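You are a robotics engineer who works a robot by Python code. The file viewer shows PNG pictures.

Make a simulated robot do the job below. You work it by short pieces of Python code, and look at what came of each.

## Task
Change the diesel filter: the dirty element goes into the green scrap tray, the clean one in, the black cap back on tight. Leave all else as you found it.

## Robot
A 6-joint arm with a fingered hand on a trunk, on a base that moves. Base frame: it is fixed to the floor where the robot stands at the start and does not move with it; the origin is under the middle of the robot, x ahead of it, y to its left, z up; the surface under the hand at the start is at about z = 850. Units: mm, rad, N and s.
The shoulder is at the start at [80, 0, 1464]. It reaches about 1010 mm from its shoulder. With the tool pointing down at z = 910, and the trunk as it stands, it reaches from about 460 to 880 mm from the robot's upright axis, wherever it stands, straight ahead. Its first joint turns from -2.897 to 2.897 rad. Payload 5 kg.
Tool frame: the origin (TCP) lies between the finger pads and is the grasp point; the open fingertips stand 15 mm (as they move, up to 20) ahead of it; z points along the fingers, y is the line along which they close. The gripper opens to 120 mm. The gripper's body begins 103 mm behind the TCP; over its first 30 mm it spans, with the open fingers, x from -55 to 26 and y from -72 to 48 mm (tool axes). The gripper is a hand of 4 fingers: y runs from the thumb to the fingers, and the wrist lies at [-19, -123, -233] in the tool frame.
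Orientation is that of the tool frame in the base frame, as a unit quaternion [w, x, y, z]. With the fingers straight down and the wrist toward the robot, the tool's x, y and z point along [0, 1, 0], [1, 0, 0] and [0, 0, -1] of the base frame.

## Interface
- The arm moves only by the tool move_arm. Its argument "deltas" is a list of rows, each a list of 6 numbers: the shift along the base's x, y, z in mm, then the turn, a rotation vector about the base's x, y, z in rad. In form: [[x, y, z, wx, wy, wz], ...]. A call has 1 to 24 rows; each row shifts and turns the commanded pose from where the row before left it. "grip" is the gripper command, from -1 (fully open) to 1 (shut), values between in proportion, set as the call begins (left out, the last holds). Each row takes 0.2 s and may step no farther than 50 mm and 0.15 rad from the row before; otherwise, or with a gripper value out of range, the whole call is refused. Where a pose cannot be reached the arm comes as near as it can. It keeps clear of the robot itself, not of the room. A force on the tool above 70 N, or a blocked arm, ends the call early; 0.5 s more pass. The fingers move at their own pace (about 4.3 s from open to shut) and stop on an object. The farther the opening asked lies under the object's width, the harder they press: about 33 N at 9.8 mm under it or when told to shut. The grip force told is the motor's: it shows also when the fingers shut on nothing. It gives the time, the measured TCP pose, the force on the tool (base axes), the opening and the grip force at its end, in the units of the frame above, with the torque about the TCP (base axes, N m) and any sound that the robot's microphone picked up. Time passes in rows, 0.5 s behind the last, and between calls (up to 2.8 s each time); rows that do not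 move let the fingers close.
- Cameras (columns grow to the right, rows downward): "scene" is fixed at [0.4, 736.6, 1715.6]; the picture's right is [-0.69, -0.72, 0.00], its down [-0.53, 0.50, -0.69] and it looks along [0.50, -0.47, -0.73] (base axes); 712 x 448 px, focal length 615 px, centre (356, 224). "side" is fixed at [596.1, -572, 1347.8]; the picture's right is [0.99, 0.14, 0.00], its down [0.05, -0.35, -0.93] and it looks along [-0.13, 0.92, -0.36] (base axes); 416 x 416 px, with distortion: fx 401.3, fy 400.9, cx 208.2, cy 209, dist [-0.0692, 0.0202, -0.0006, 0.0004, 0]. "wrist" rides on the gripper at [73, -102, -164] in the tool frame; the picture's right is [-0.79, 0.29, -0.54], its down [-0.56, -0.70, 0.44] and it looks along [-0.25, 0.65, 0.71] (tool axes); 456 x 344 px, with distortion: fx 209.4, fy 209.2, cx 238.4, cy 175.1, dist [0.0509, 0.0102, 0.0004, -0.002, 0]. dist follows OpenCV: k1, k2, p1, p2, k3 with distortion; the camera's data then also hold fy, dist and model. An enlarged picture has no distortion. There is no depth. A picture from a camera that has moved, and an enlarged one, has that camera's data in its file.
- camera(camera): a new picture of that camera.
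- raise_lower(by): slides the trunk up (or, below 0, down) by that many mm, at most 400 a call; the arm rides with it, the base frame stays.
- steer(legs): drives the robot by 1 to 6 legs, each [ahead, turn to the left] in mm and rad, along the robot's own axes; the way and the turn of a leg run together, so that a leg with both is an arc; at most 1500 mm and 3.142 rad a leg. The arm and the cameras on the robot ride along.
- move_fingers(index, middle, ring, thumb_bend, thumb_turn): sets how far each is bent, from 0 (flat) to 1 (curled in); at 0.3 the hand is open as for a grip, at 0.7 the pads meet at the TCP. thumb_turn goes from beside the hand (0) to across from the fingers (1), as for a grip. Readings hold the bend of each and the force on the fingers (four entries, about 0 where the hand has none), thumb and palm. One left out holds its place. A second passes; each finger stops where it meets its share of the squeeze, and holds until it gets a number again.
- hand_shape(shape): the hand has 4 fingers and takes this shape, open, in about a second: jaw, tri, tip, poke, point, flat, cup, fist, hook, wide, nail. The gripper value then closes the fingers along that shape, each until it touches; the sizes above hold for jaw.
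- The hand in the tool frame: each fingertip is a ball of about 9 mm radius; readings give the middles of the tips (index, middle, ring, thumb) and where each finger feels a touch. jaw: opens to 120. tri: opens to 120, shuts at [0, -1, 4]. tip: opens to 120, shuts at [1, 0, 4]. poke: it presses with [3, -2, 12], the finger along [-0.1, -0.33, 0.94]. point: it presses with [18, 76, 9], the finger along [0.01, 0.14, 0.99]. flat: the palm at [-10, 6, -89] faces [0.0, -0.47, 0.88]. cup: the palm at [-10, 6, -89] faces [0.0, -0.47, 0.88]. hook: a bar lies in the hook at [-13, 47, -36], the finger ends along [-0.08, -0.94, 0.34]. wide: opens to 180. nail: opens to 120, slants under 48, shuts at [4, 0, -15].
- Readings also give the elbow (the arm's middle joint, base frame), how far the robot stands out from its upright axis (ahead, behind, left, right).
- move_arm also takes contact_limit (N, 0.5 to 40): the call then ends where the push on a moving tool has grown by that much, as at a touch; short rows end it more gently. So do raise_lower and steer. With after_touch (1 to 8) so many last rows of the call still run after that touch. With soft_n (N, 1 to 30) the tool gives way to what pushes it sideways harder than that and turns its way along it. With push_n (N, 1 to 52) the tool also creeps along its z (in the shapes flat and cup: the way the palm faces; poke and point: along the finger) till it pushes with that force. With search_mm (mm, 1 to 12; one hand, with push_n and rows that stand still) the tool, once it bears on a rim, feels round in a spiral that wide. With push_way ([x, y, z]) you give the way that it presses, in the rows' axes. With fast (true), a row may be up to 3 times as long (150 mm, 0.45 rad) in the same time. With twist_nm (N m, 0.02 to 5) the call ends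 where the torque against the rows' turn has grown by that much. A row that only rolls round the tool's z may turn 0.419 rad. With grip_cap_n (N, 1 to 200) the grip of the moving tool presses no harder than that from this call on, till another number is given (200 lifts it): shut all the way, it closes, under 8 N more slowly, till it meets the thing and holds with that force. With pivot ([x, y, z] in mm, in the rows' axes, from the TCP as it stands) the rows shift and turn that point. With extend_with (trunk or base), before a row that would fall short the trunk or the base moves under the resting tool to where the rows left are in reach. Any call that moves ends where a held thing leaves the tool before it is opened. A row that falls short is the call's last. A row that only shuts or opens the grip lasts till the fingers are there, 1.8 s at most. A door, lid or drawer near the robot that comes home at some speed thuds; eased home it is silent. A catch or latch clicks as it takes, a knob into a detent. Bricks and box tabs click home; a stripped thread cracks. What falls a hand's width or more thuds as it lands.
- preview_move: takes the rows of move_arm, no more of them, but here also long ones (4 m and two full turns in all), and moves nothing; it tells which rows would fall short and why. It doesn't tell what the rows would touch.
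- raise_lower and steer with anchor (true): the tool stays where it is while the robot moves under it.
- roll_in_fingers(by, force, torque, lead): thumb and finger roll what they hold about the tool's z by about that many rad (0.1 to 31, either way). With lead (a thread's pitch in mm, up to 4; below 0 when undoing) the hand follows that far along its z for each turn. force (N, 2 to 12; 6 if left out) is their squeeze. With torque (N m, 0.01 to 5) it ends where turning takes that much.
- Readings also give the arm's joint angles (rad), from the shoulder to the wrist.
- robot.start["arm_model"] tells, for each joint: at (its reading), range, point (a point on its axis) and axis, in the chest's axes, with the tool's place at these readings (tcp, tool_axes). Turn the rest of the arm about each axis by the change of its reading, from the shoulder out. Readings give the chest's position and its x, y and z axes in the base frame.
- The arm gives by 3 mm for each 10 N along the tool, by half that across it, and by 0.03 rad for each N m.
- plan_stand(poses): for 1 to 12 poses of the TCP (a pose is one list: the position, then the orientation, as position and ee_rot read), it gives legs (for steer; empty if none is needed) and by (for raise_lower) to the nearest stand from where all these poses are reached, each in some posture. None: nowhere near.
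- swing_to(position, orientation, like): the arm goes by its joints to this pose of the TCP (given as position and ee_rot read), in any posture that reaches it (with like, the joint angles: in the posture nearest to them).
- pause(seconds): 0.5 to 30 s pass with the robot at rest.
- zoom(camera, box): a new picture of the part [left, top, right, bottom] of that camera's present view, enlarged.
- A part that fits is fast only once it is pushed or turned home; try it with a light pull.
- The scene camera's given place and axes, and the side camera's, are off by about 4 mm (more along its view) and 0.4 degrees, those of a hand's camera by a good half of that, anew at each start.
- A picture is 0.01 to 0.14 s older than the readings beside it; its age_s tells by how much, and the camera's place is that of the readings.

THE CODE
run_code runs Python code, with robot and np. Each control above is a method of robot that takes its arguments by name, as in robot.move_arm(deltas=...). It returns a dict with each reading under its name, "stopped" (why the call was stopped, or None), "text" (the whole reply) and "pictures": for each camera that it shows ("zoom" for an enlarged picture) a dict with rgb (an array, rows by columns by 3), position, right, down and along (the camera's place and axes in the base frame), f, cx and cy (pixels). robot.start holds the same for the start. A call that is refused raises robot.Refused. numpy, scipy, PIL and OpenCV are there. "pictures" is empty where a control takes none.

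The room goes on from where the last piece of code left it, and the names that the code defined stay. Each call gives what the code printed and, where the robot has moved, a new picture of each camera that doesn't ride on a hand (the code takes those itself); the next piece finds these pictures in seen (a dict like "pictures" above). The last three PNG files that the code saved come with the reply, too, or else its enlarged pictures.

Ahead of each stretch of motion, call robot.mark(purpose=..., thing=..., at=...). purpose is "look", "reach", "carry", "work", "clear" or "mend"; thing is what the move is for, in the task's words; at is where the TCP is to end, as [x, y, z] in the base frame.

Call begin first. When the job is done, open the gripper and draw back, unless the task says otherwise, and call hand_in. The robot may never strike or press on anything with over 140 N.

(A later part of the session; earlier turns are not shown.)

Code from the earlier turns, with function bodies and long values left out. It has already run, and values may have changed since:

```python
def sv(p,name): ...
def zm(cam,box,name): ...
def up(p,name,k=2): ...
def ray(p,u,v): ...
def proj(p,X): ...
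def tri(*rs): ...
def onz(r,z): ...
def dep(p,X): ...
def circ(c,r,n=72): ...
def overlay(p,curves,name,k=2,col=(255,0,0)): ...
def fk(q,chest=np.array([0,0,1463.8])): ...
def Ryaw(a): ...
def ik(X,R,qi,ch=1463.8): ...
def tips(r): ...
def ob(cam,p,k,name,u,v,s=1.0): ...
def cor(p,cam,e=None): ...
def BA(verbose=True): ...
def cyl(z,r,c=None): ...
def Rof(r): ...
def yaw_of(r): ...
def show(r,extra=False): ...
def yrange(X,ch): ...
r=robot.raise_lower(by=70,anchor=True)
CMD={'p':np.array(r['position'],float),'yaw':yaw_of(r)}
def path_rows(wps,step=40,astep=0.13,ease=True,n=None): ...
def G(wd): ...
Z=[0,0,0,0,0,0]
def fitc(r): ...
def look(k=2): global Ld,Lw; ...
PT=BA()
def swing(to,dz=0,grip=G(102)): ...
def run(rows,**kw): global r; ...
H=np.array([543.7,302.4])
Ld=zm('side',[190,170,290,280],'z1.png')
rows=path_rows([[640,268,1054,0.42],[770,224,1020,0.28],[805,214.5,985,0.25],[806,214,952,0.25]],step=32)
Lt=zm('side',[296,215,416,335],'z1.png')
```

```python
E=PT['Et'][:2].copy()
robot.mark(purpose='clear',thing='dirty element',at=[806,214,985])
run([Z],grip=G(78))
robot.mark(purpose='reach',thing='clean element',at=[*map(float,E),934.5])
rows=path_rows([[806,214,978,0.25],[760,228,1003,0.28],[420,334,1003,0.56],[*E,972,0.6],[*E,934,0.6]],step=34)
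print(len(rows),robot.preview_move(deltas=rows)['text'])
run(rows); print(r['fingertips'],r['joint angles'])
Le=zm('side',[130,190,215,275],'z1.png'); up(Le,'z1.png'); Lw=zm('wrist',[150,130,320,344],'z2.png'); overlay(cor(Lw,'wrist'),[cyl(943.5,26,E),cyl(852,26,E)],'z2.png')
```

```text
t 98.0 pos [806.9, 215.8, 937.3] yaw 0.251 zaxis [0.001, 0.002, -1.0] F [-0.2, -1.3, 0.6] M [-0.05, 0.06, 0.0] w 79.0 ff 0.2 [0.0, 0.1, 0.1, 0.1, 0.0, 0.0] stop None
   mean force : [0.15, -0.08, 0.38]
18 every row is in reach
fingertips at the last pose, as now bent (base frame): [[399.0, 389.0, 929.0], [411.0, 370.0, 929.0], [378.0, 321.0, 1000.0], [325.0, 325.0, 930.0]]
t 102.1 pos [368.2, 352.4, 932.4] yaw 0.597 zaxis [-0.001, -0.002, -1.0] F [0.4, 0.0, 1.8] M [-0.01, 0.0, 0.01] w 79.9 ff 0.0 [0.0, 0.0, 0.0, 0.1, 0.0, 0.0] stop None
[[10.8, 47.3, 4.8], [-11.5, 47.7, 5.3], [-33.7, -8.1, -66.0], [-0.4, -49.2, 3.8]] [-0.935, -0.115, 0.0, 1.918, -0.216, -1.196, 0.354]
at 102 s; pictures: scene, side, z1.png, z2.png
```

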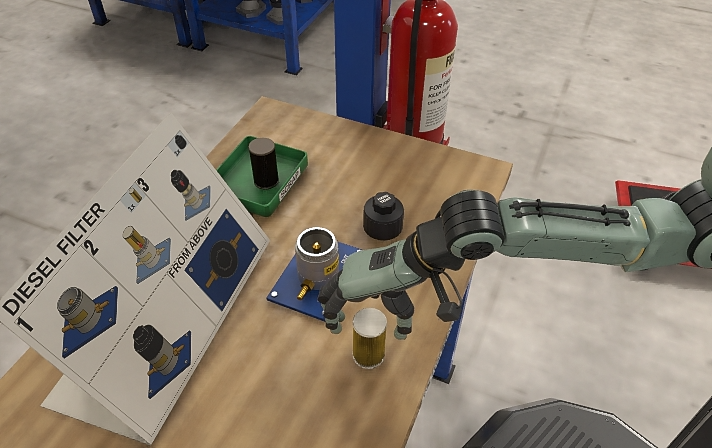

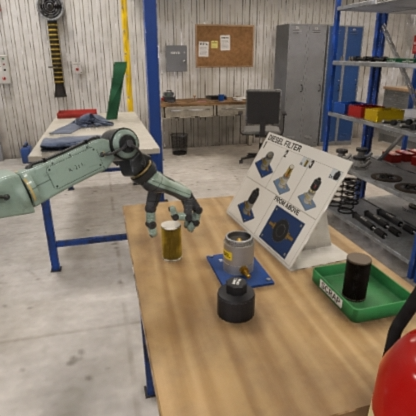

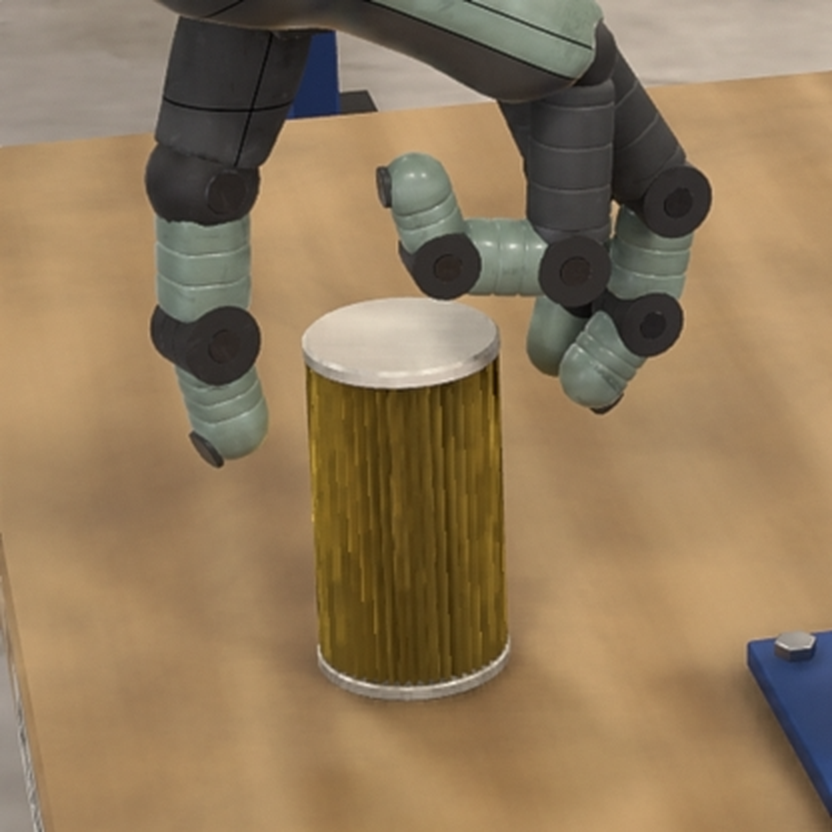

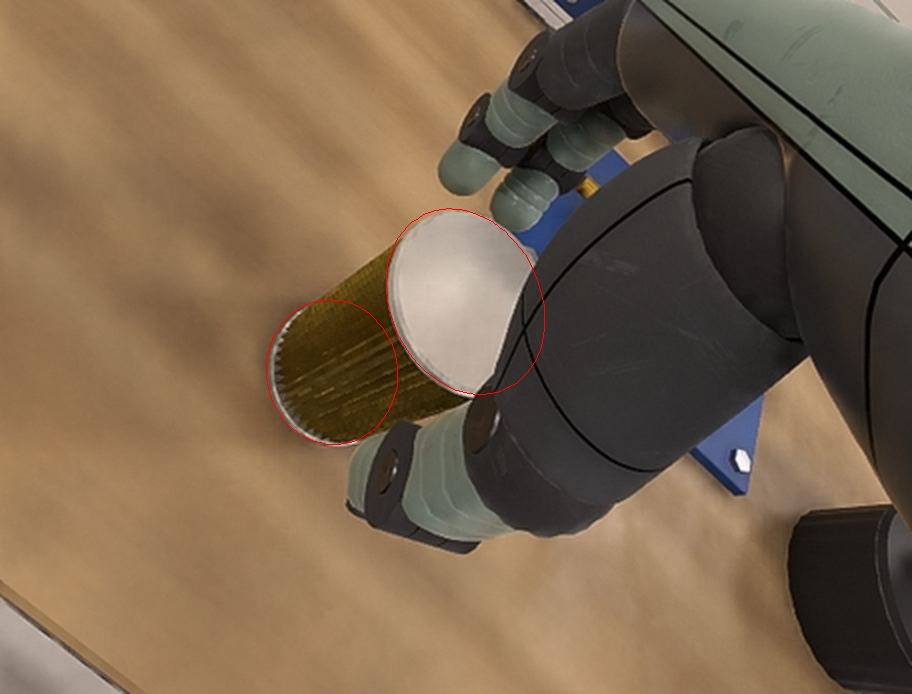

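```python
run([[-1.8,-0.3,1.5,0,0,0]]+[Z]*8,grip=1,grip_cap_n=18); print(r['fingertips'],fitc(r)); rc_grip=r
Lw=zm('wrist',[150,130,320,344],'z2.png'); overlay(cor(Lw,'wrist'),[cyl(943.5,26,E),cyl(852,26,E)],'z3.png')
if r['finger_force']>12 and min(np.array(r['finger forces'])[[0,1,4]])>3:
    robot.mark(purpose='carry',thing='clean element',at=[543.7,302.4,965])
    p=CMD['p']
    rows=path_rows([[p[0],p[1],965,0.6],[415,338,1040,0.58],[500,314,1056,0.52],[544.6,303,1043,0.5]],step=28)
    print(len(rows),robot.preview_move(deltas=rows)['text'])
    run(rows); print(r['fingertips'])
    Ld=zm('side',[195,175,285,265],'z1.png'); Ls=zm('scene',[275,175,360,275],'z2.png')
    zb=r['position'][2]-(rc_grip['position'][2]-851)
    cv=[cyl(zb,26),cyl(zb+93,26),cyl(945,28.5)]
    overlay(cor(Ld,'side'),cv,'z1.png'); overlay(cor(Ls,'scene'),cv,'z2.png')
    Lw=zm('wrist',[150,170,290,320],'z3.png'); overlay(cor(Lw,'wrist'),cv,'z3.png')
```

```text
t 104.4 pos [364.7, 352.6, 936.9] yaw 0.599 zaxis [0.0, 0.0, -1.0] F [-0.3, 0.1, -0.5] M [-0.03, 0.02, 0.03] w 41.1 ff 17.6 [7.7, 8.7, 0.1, 0.0, 16.4, 0.0] stop None
   mean force : [0.09, 0.16, -0.04]
   touch : [[9.3, 20.3, 5.0], [-9.8, 21.2, 5.3], None, [-1.2, -28.2, 2.3]]
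[[12.2, 26.0, 5.5], [-11.4, 28.3, 5.1], [-33.1, -8.3, -68.6], [0.8, -34.9, 3.1]] [363.84 348.97  32.31]
11 every row is in reach
fingertips at the last pose, as now bent (base frame): [[562.0, 327.0, 1037.0], [574.0, 308.0, 1037.0], [553.0, 271.0, 1111.0], [514.0, 287.0, 1039.0]]
t 107.2 pos [545.9, 303.8, 1044.1] yaw 0.500 zaxis [0.002, -0.001, -1.0] F [-0.2, 0.9, -1.0] M [0.0, -0.01, 0.0] w 40.7 ff 18.1 [8.0, 9.1, 0.0, 0.1, 17.7, 0.1] stop None
   touch : [[9.1, 20.1, 4.2], [-9.7, 20.9, 5.5], None, [-1.1, -29.0, 2.4]]
[[12.4, 25.6, 4.5], [-11.8, 27.0, 4.8], [-33.2, -4.9, -77.0], [0.1, -35.8, 2.7]]
at 107 s; pictures: scene, side, z1.png, z2.png, z3.png
```

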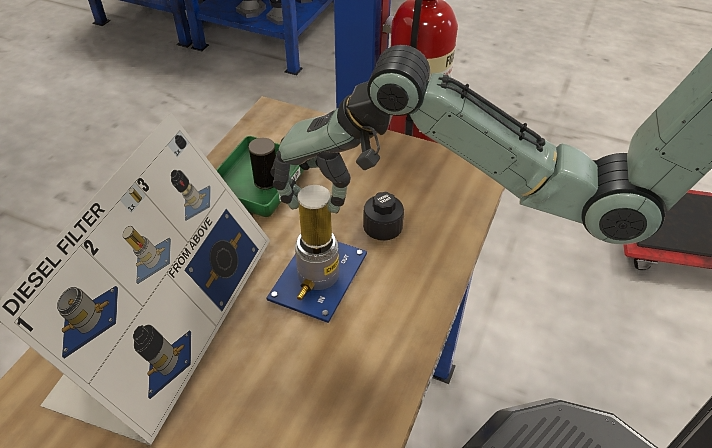

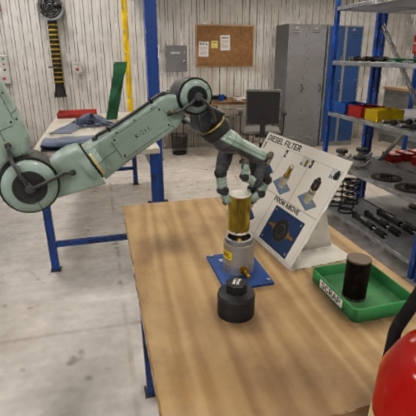

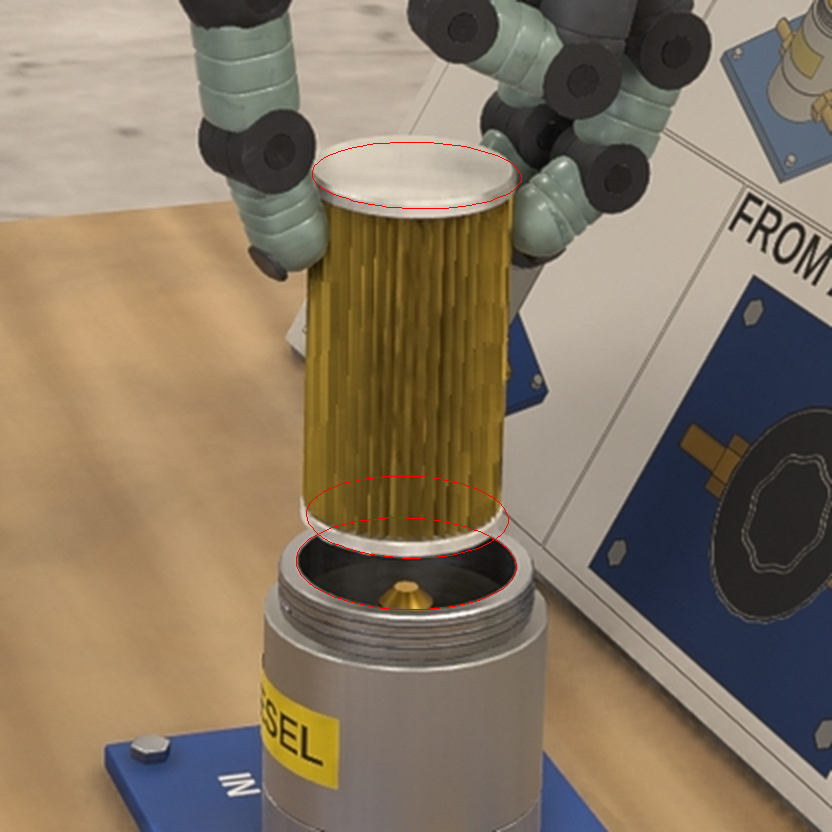

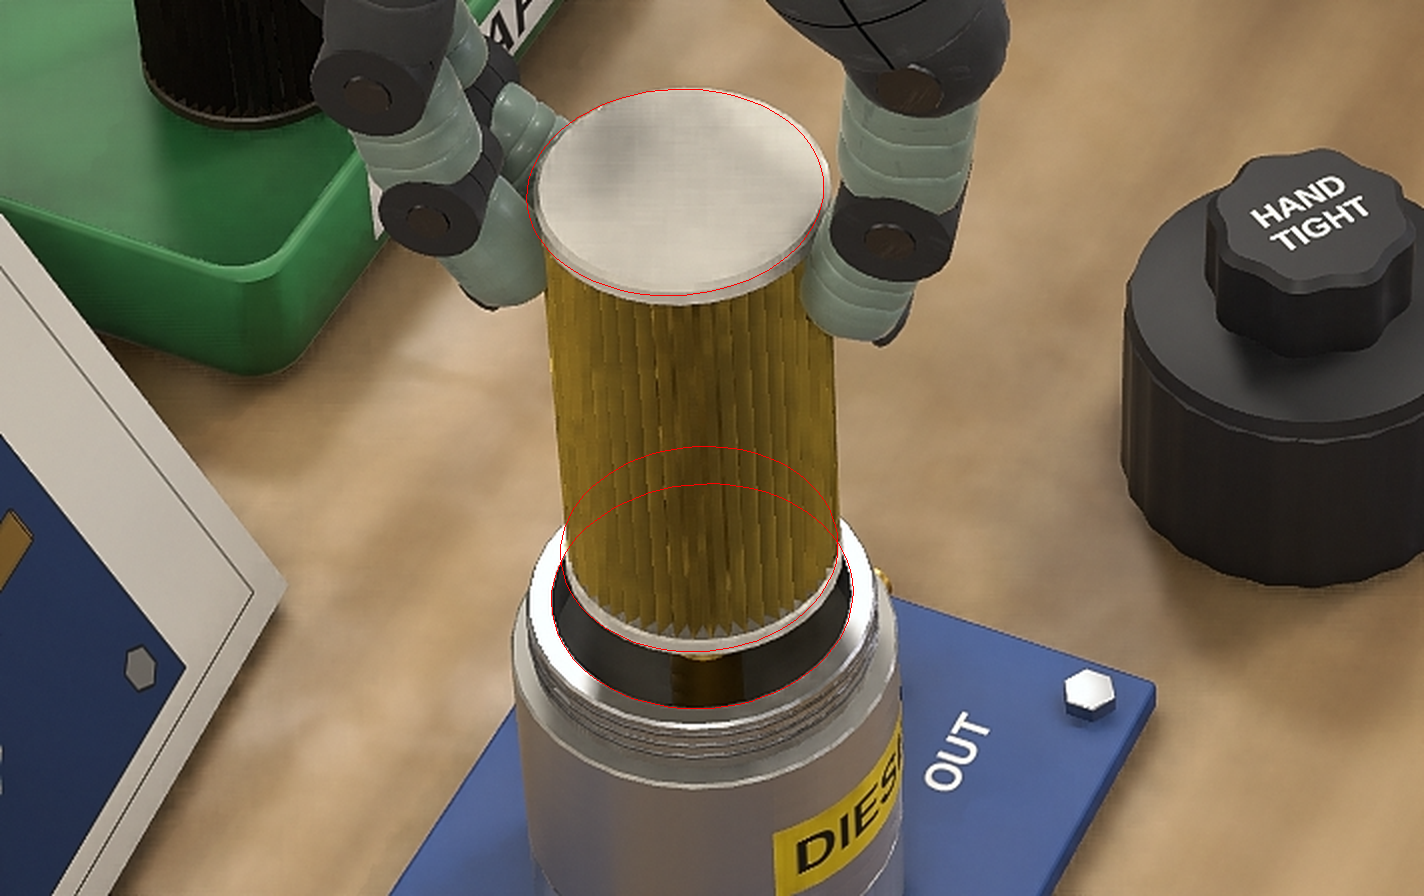

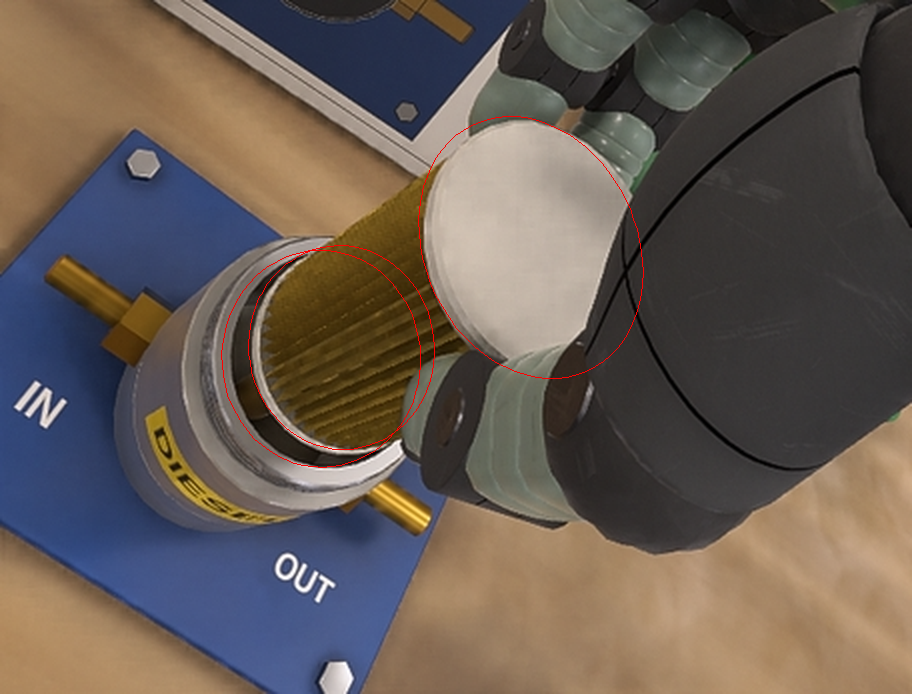

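```python
robot.mark(purpose='carry',thing='clean element',at=[546,304,968])
run([[1.3,1.0,-4,0,0,0]]+[[0,0,-5,0,0,0]]*13+[[0,0,-2,0,0,0]]*6,contact_limit=7); print(CMD,r['fingertips'])
cv=[cyl(975,25.5),cyl(945,28.5)]
Ld=zm('side',[195,185,285,285],'z1.png'); overlay(cor(Ld,'side'),cv,'z1.png')
Ls=zm('scene',[280,205,355,285],'z2.png'); overlay(cor(Ls,'scene'),cv,'z2.png')
```

```text
t 111.9 pos [546.8, 306.1, 967.1] yaw 0.500 zaxis [0.003, -0.002, -1.0] F [-1.2, 0.5, 0.4] M [0.02, -0.01, -0.01] w 40.3 ff 18.7 [8.7, 10.0, 0.1, 0.0, 18.2, 0.1] stop stopped in row 20: the force on the tool changed by as much as was asked; the commanded pose now lies on the row's line, as far along as the tool got
   touch : [[8.9, 18.4, 4.8], [-11.6, 20.3, 4.8], None, [-1.0, -29.6, 2.9]]
{'p': array([545.9 , 304.  , 967.12]), 'yaw': 0.5} [[11.3, 24.9, 4.7], [-10.9, 26.8, 5.7], [-33.2, -4.9, -77.0], [0.1, -35.8, 2.7]]
at 112 s; pictures: scene, side, z1.png, z2.png
```

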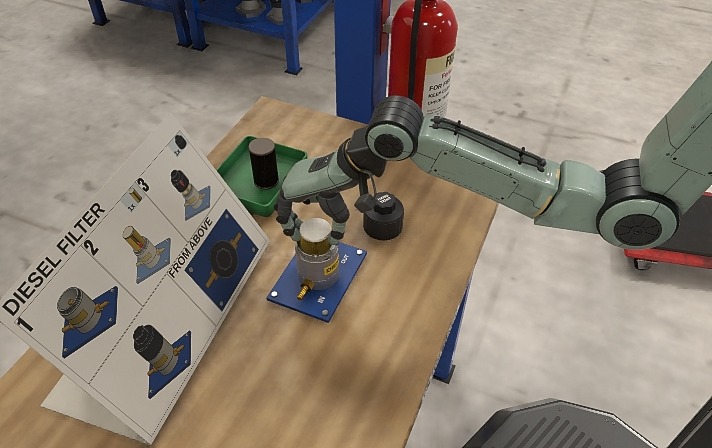

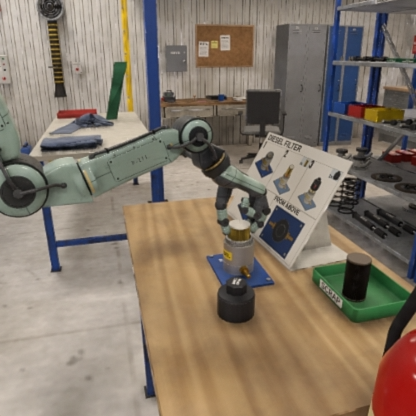

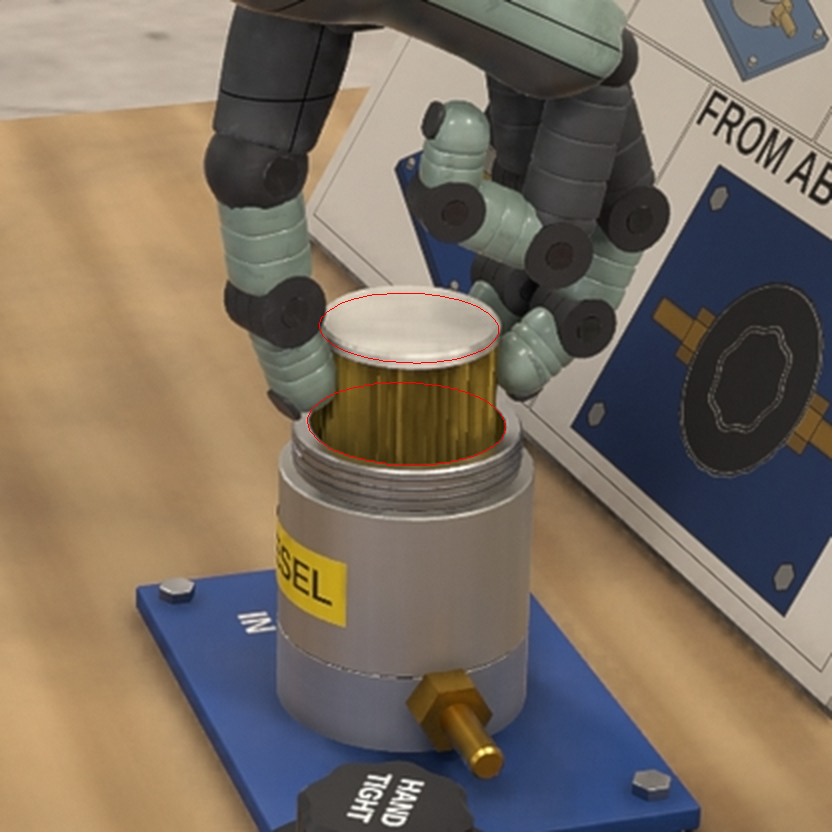

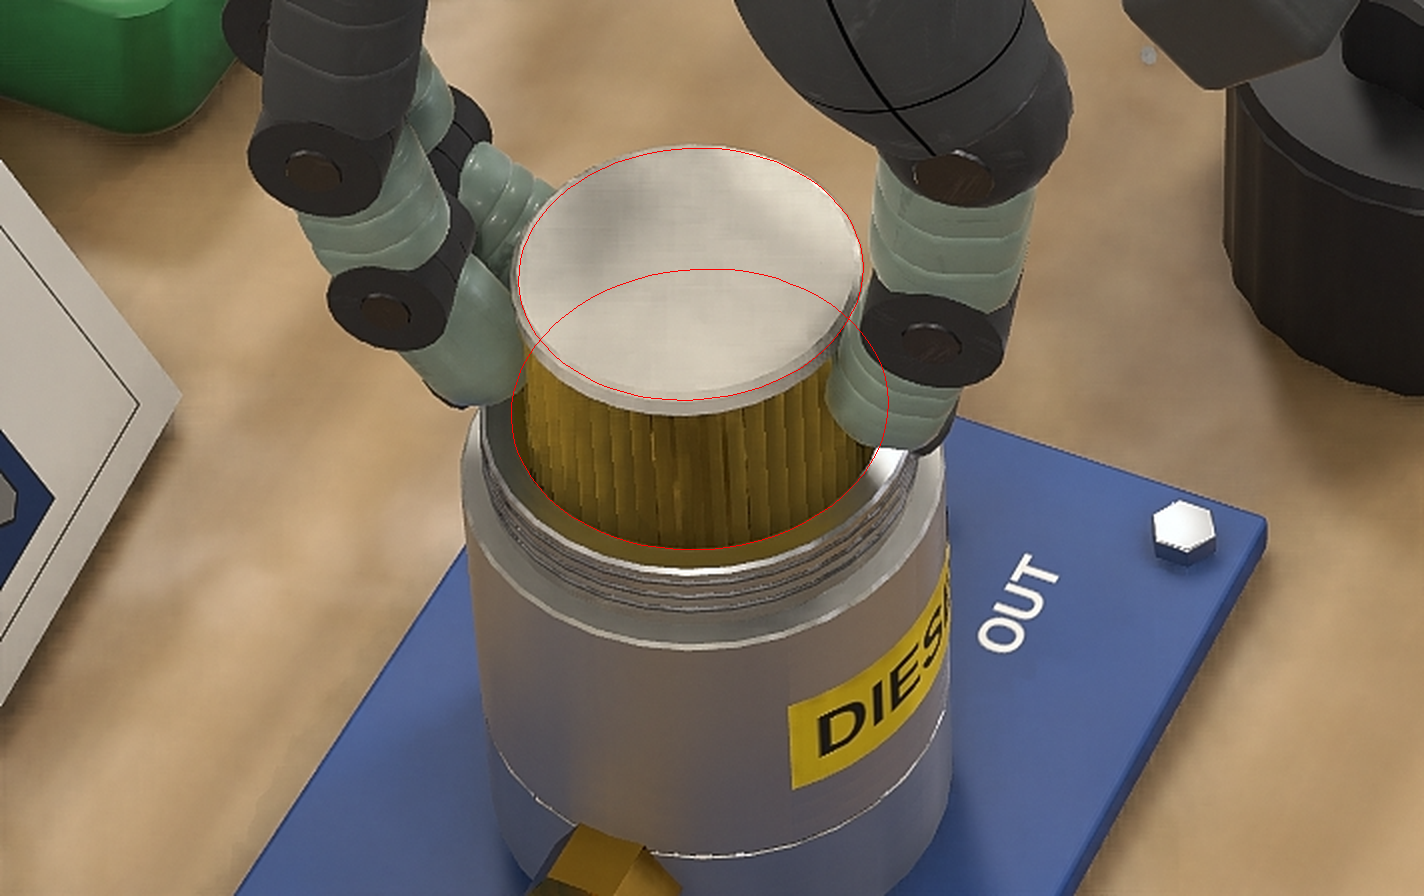

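```python
Cs=zm('scene',[345,180,420,250],'z1.png'); Cd=zm('side',[200,262,272,334],'z2.png')
C=np.array([552.5,127.5])
cv=[cyl(851,38.5,C),cyl(896,38.5,C),cyl(924,21,C)]
overlay(cor(Cs,'scene'),cv,'z1.png'); overlay(cor(Cd,'side'),cv,'z2.png')
```

```text
at 112 s; pictures: z1.png, z2.png
```

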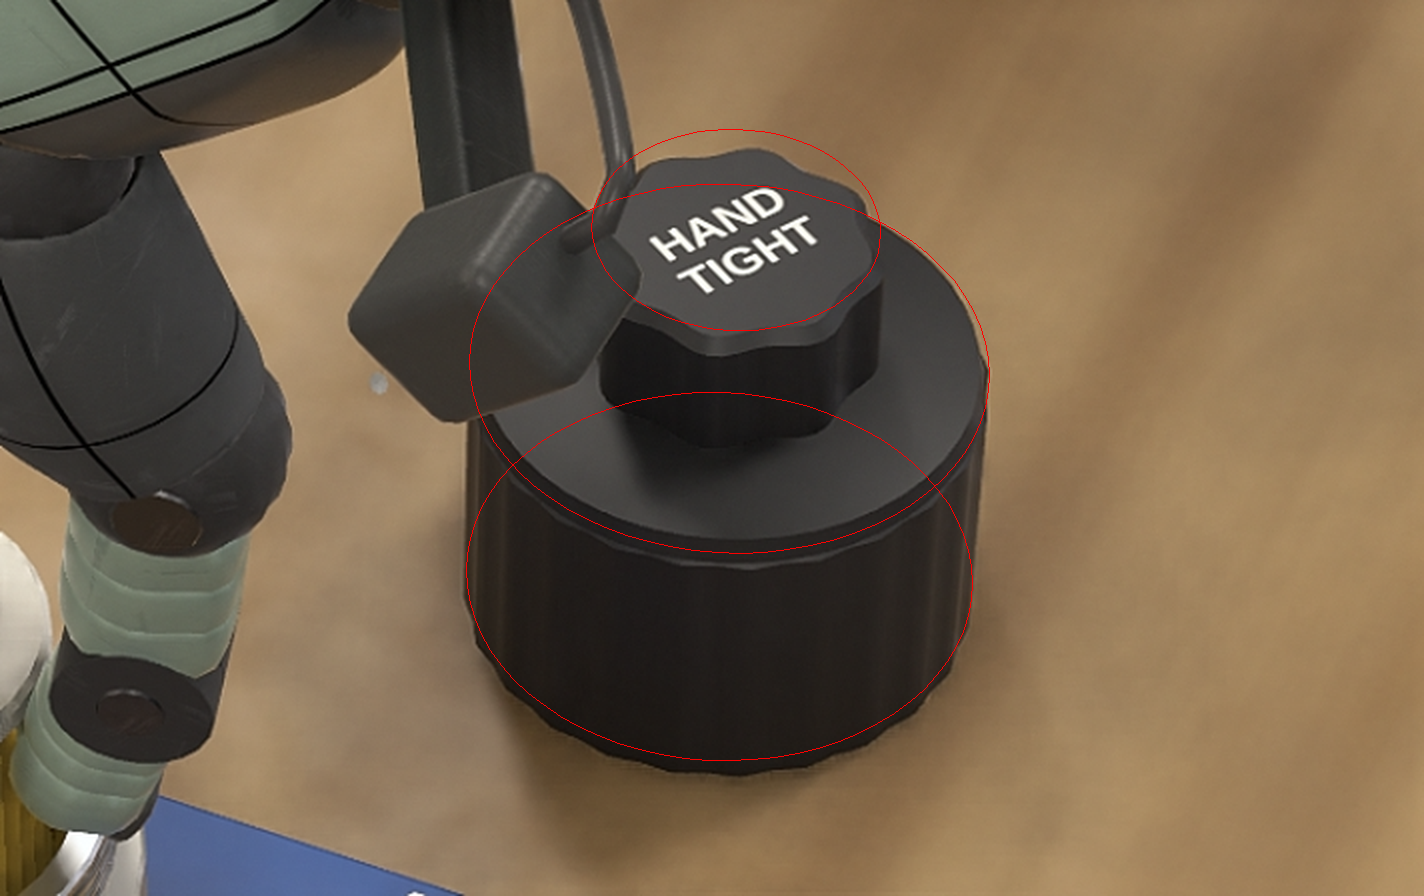

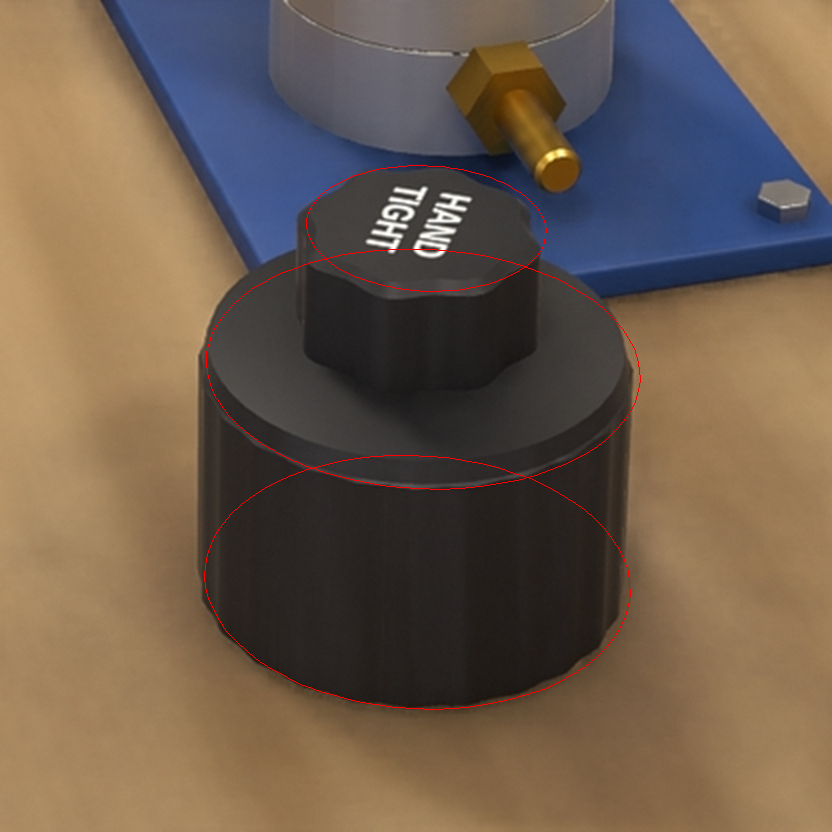

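```python
C=np.array([551.0,129.0])
robot.mark(purpose='clear',thing='clean element',at=[546,304,1008])
run([Z],grip=G(74))
robot.mark(purpose='reach',thing='black cap',at=[551,129,888])
p=CMD['p']
rows=path_rows([[p[0],p[1],1003,0.5],[547,262,1014,0.8],[550.5,145,985,1.45],[*C,935,1.68],[*C,886.5,1.7]],step=28)
print(len(rows),robot.preview_move(deltas=rows)['text'])
run(rows,grip=G(102),grip_cap_n=200); print(r['fingertips'])
Lw=zm('wrist',[150,130,320,344],'z2.png'); overlay(cor(Lw,'wrist'),[cyl(851,38.5,C),cyl(896,38.5,C),cyl(924,21,C)],'z2.png')
Ls=zm('scene',[280,205,355,285],'z1.png'); overlay(cor(Ls,'scene'),[cyl(975,25.5),cyl(945,28.5)],'z1.png')
```

```text
t 113.4 pos [546.8, 306.2, 966.6] yaw 0.500 zaxis [0.003, -0.002, -1.0] F [-1.6, 0.3, -0.1] M [0.0, 0.01, 0.01] w 74.2 ff 0.0 [0.1, 0.0, 0.1, 0.0, 0.0, 0.0] stop None
   mean force : [-0.09, -0.15, 0.34]
15 every row is in reach
fingertips at the last pose, as now bent (base frame): [[533.0, 173.0, 881.0], [556.0, 177.0, 881.0], [585.0, 126.0, 952.0], [557.0, 82.0, 882.0]]
t 117.1 pos [548.8, 131.1, 886.2] yaw 1.703 zaxis [-0.006, -0.0, -1.0] F [-0.2, -0.5, 0.1] M [-0.03, -0.02, -0.03] w 103.2 ff 0.1 [0.0, 0.1, 0.1, 0.1, 0.0, 0.0] stop None
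[[12.4, 59.4, 5.4], [-11.3, 59.7, 5.2], [-33.1, -7.7, -66.1], [-0.1, -61.5, 4.4]]
at 117 s; pictures: scene, side, z2.png, z1.png
```

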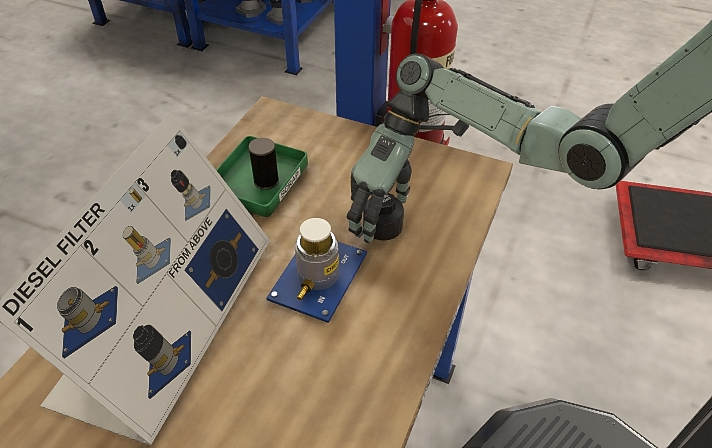

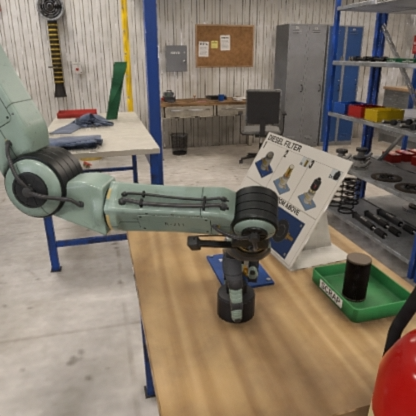

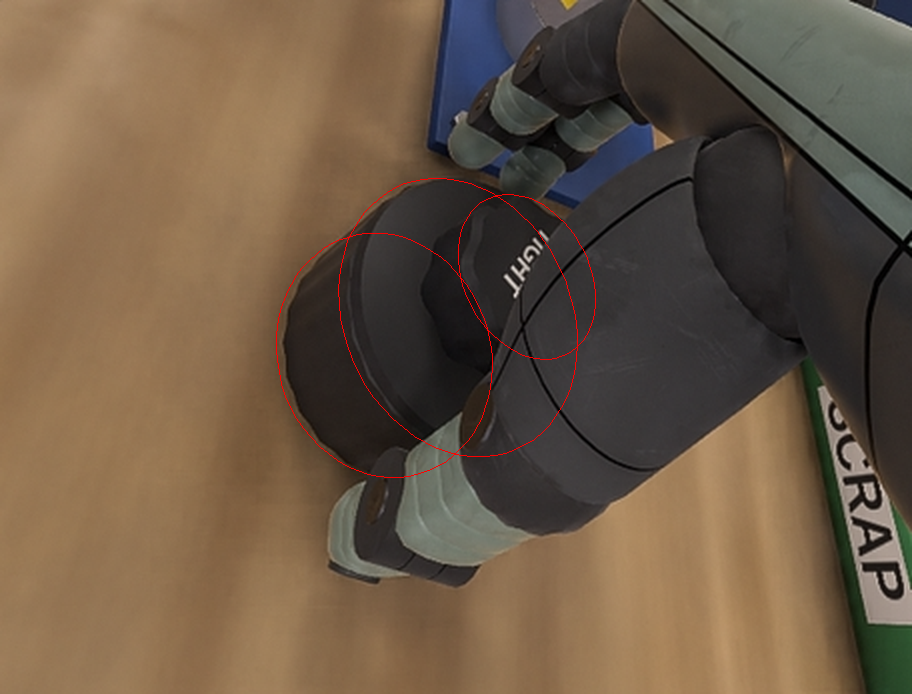

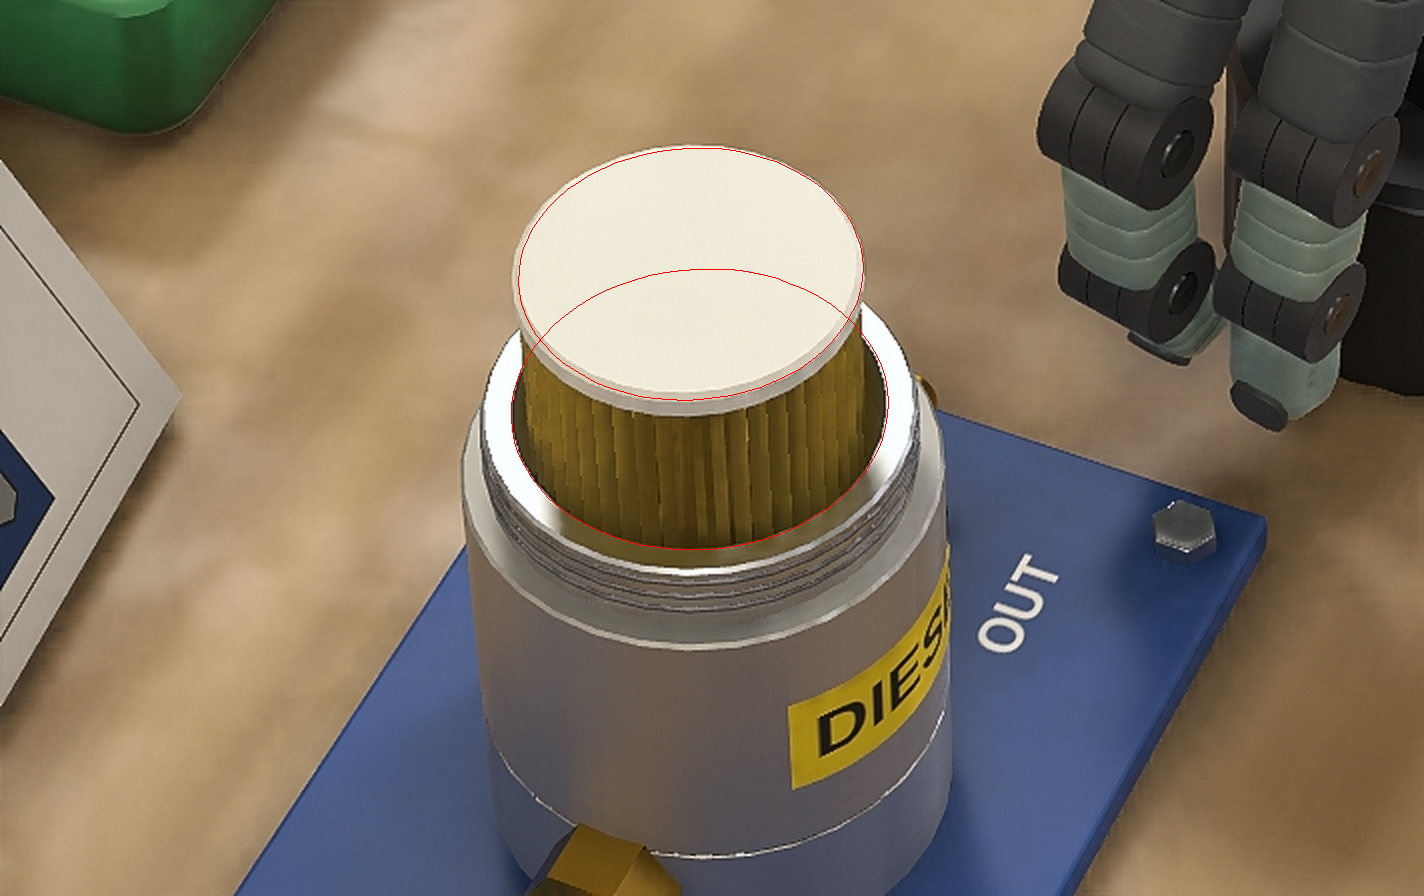

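```python
run([[2.3,-1.2,0,0,0,0]]+[Z]*9,grip=1); print(r['fingertips'],fitc(r)); rcap_grip=r
if r['finger_force']>25 and min(np.array(r['finger forces'])[[0,1,4]])>5:
    robot.mark(purpose='carry',thing='black cap',at=[543.7,302.4,978])
    p=CMD['p']
    rows=path_rows([[p[0],p[1],920,1.7],[550,175,1005,1.9],[546,255,1030,2.1],[*H,1024,2.25]],step=28)
    print(len(rows),robot.preview_move(deltas=rows+[[0,0,-36,0,0,0.42],[0,0,-12,0,0,0]])['text'])
    run(rows); print(r['fingertips'])
def caplook():
    global Ld,Ls,Lw
    zb=r['position'][2]-(rcap_grip['position'][2]-851); print('cap bottom',zb)
    cv=[cyl(zb,38.5),cyl(zb+45,38.5),cyl(zb+73,21),cyl(933,37)]
    Ld=zm('side',[195,180,285,270],'z1.png'); Ls=zm('scene',[275,180,360,280],'z2.png')
    overlay(cor(Ld,'side'),cv,'z1.png'); overlay(cor(Ls,'scene'),cv,'z2.png')
    Lw=zm('wrist',[150,170,290,320],'z3.png'); overlay(cor(Lw,'wrist'),cv,'z3.png')
caplook()
```

```text
t 119.6 pos [553.8, 129.0, 886.5] yaw 1.703 zaxis [-0.006, -0.0, -1.0] F [0.1, -1.0, -0.1] M [-0.01, 0.0, 0.01] w 61.6 ff 32.5 [14.7, 17.0, 0.1, 0.1, 32.8, 0.0] stop None
   mean force : [-0.06, -0.01, -0.03]
   touch : [[8.9, 35.8, 4.4], [-11.2, 35.6, 4.0], None, [0.8, -37.9, 4.6]]
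[[11.7, 40.6, 4.8], [-12.3, 41.6, 4.5], [-33.2, -8.3, -73.6], [0.1, -45.0, 4.3]] [555.96 128.16  43.93]
11 every row is in reach
fingertips at the last pose, as now bent (base frame): [[502.0, 311.0, 970.0], [513.0, 333.0, 971.0], [566.0, 329.0, 1049.0], [584.0, 283.0, 971.0]]
t 122.2 pos [542.5, 304.3, 1026.1] yaw 2.250 zaxis [-0.002, -0.005, -1.0] F [0.4, 0.6, -1.2] M [-0.03, -0.03, 0.02] w 60.9 ff 33.7 [14.6, 17.1, 0.0, 0.0, 32.5, 0.1] stop None
   touch : [[9.1, 35.7, 5.3], [-11.1, 35.1, 4.0], None, [-0.5, -37.8, 3.4]]
[[11.7, 40.6, 4.8], [-12.3, 41.6, 4.5], [-32.9, -5.1, -78.0], [-0.5, -44.3, 3.7]]
cap bottom 990.5999999999999
at 122 s; pictures: scene, side, z1.png, z2.png, z3.png
```

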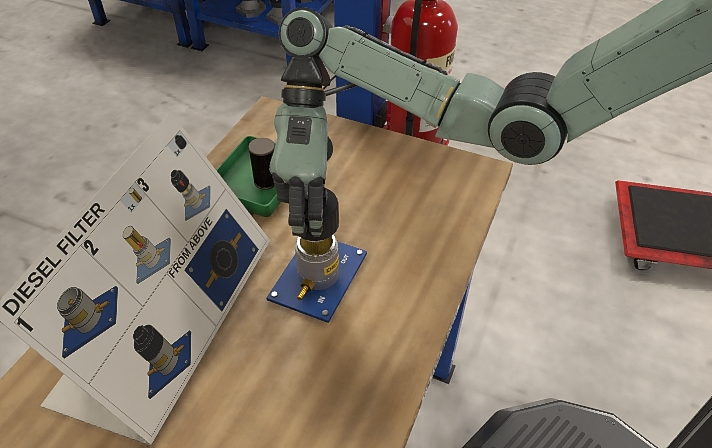

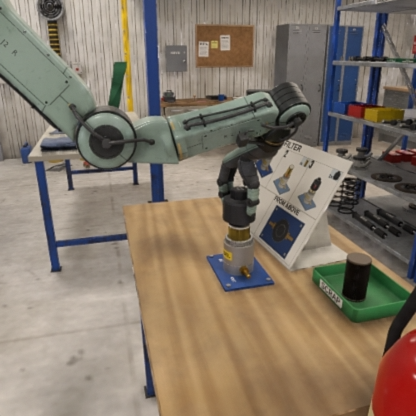

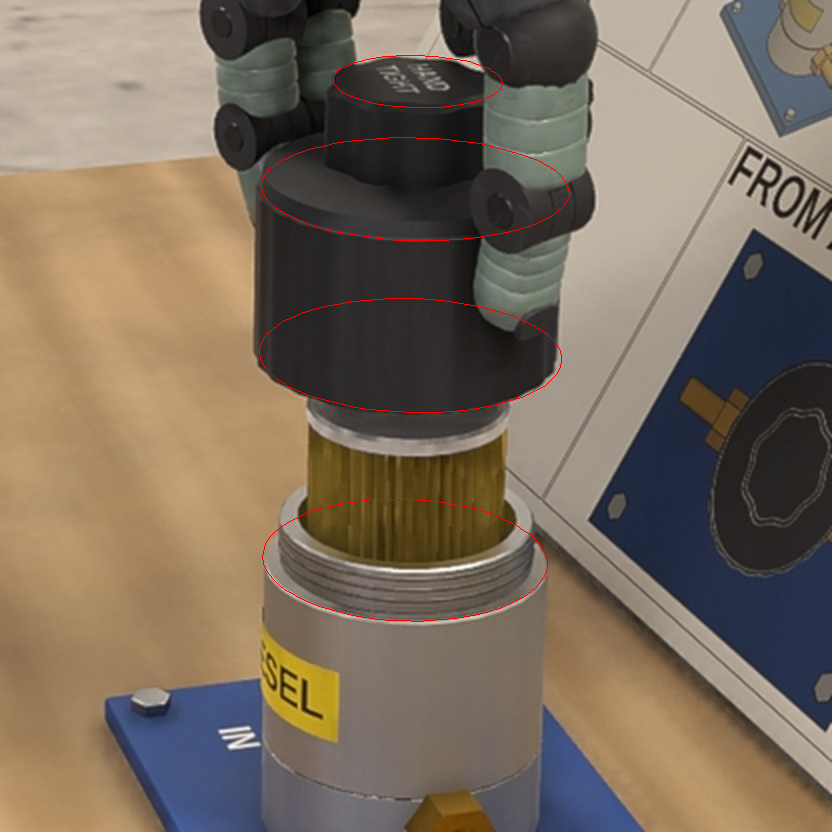

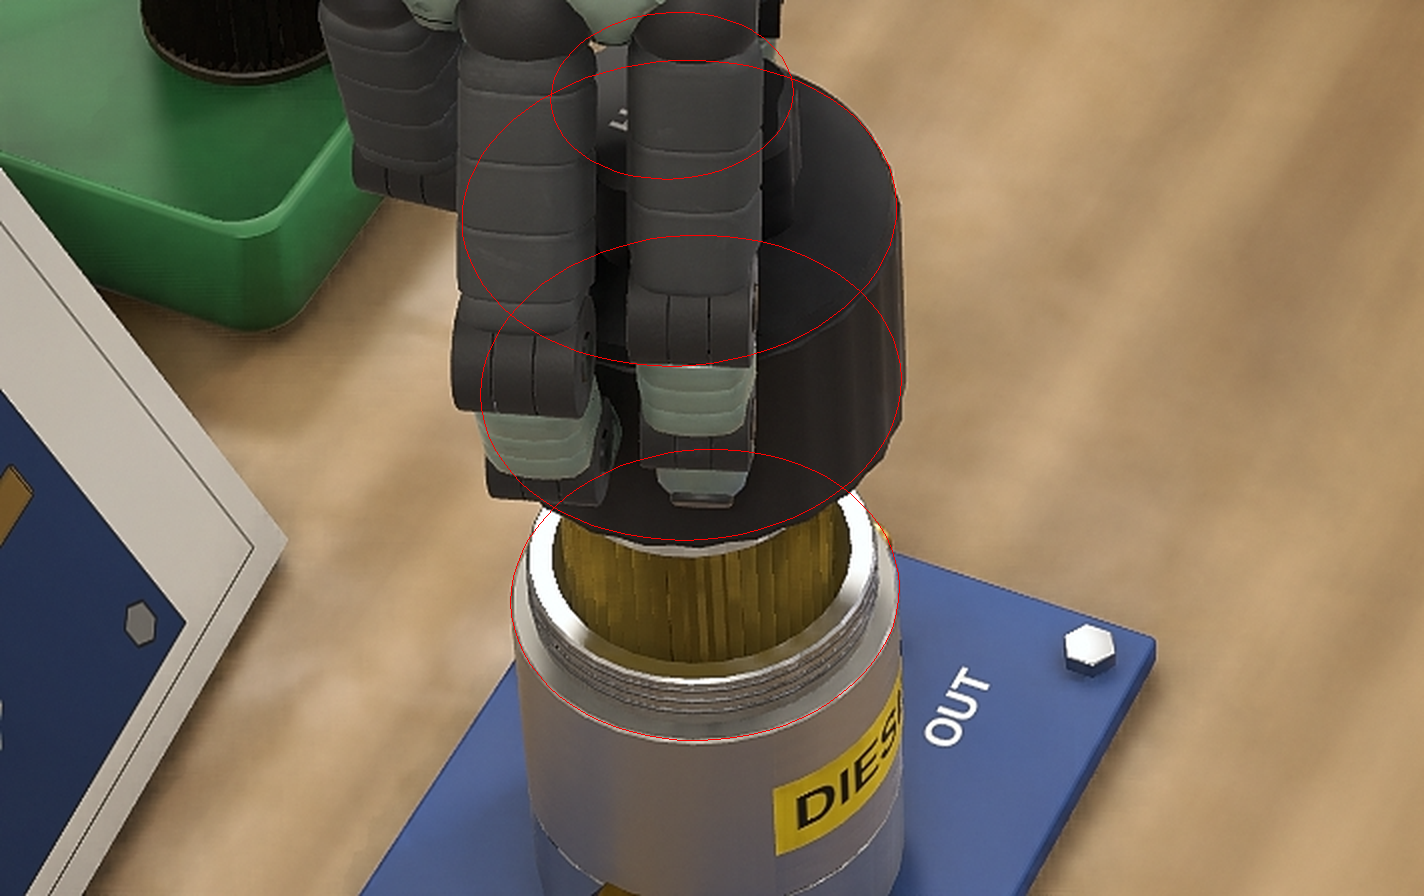

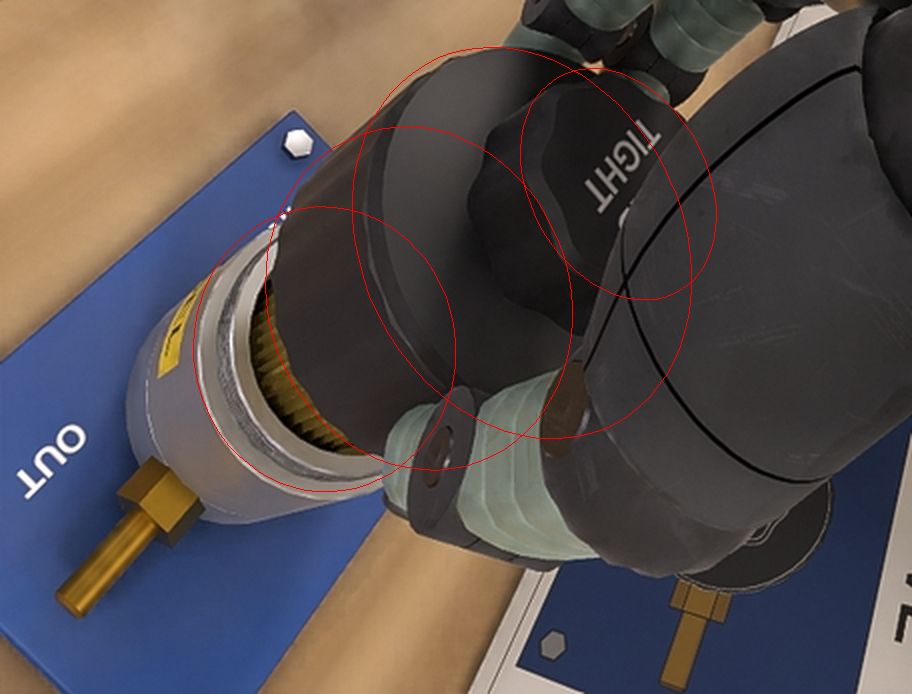

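```python
p=CMD['p']
run(path_rows([[p[0]+0.6,p[1]-0.2,985,2.7]],step=10,astep=0.11)); print(r['fingertips'],r['joint angles'])
caplook()
```

```text
t 123.9 pos [543.8, 303.5, 984.9] yaw 2.701 zaxis [-0.001, -0.003, -1.0] F [0.7, 0.1, -0.4] M [0.02, -0.07, -0.01] w 60.9 ff 33.0 [14.5, 17.1, 0.1, 0.0, 32.5, 0.0] stop None
   touch : [[9.1, 36.4, 5.2], [-11.3, 35.4, 4.3], None, [0.3, -37.4, 4.1]]
[[11.7, 40.6, 4.8], [-12.3, 41.6, 4.5], [-32.9, -5.1, -78.0], [-0.5, -44.3, 3.7]] [-0.431, 0.742, 0.0, 0.815, 0.52, -1.96, -2.169]
cap bottom 949.4
at 124 s; pictures: scene, side, z1.png, z2.png, z3.png
```

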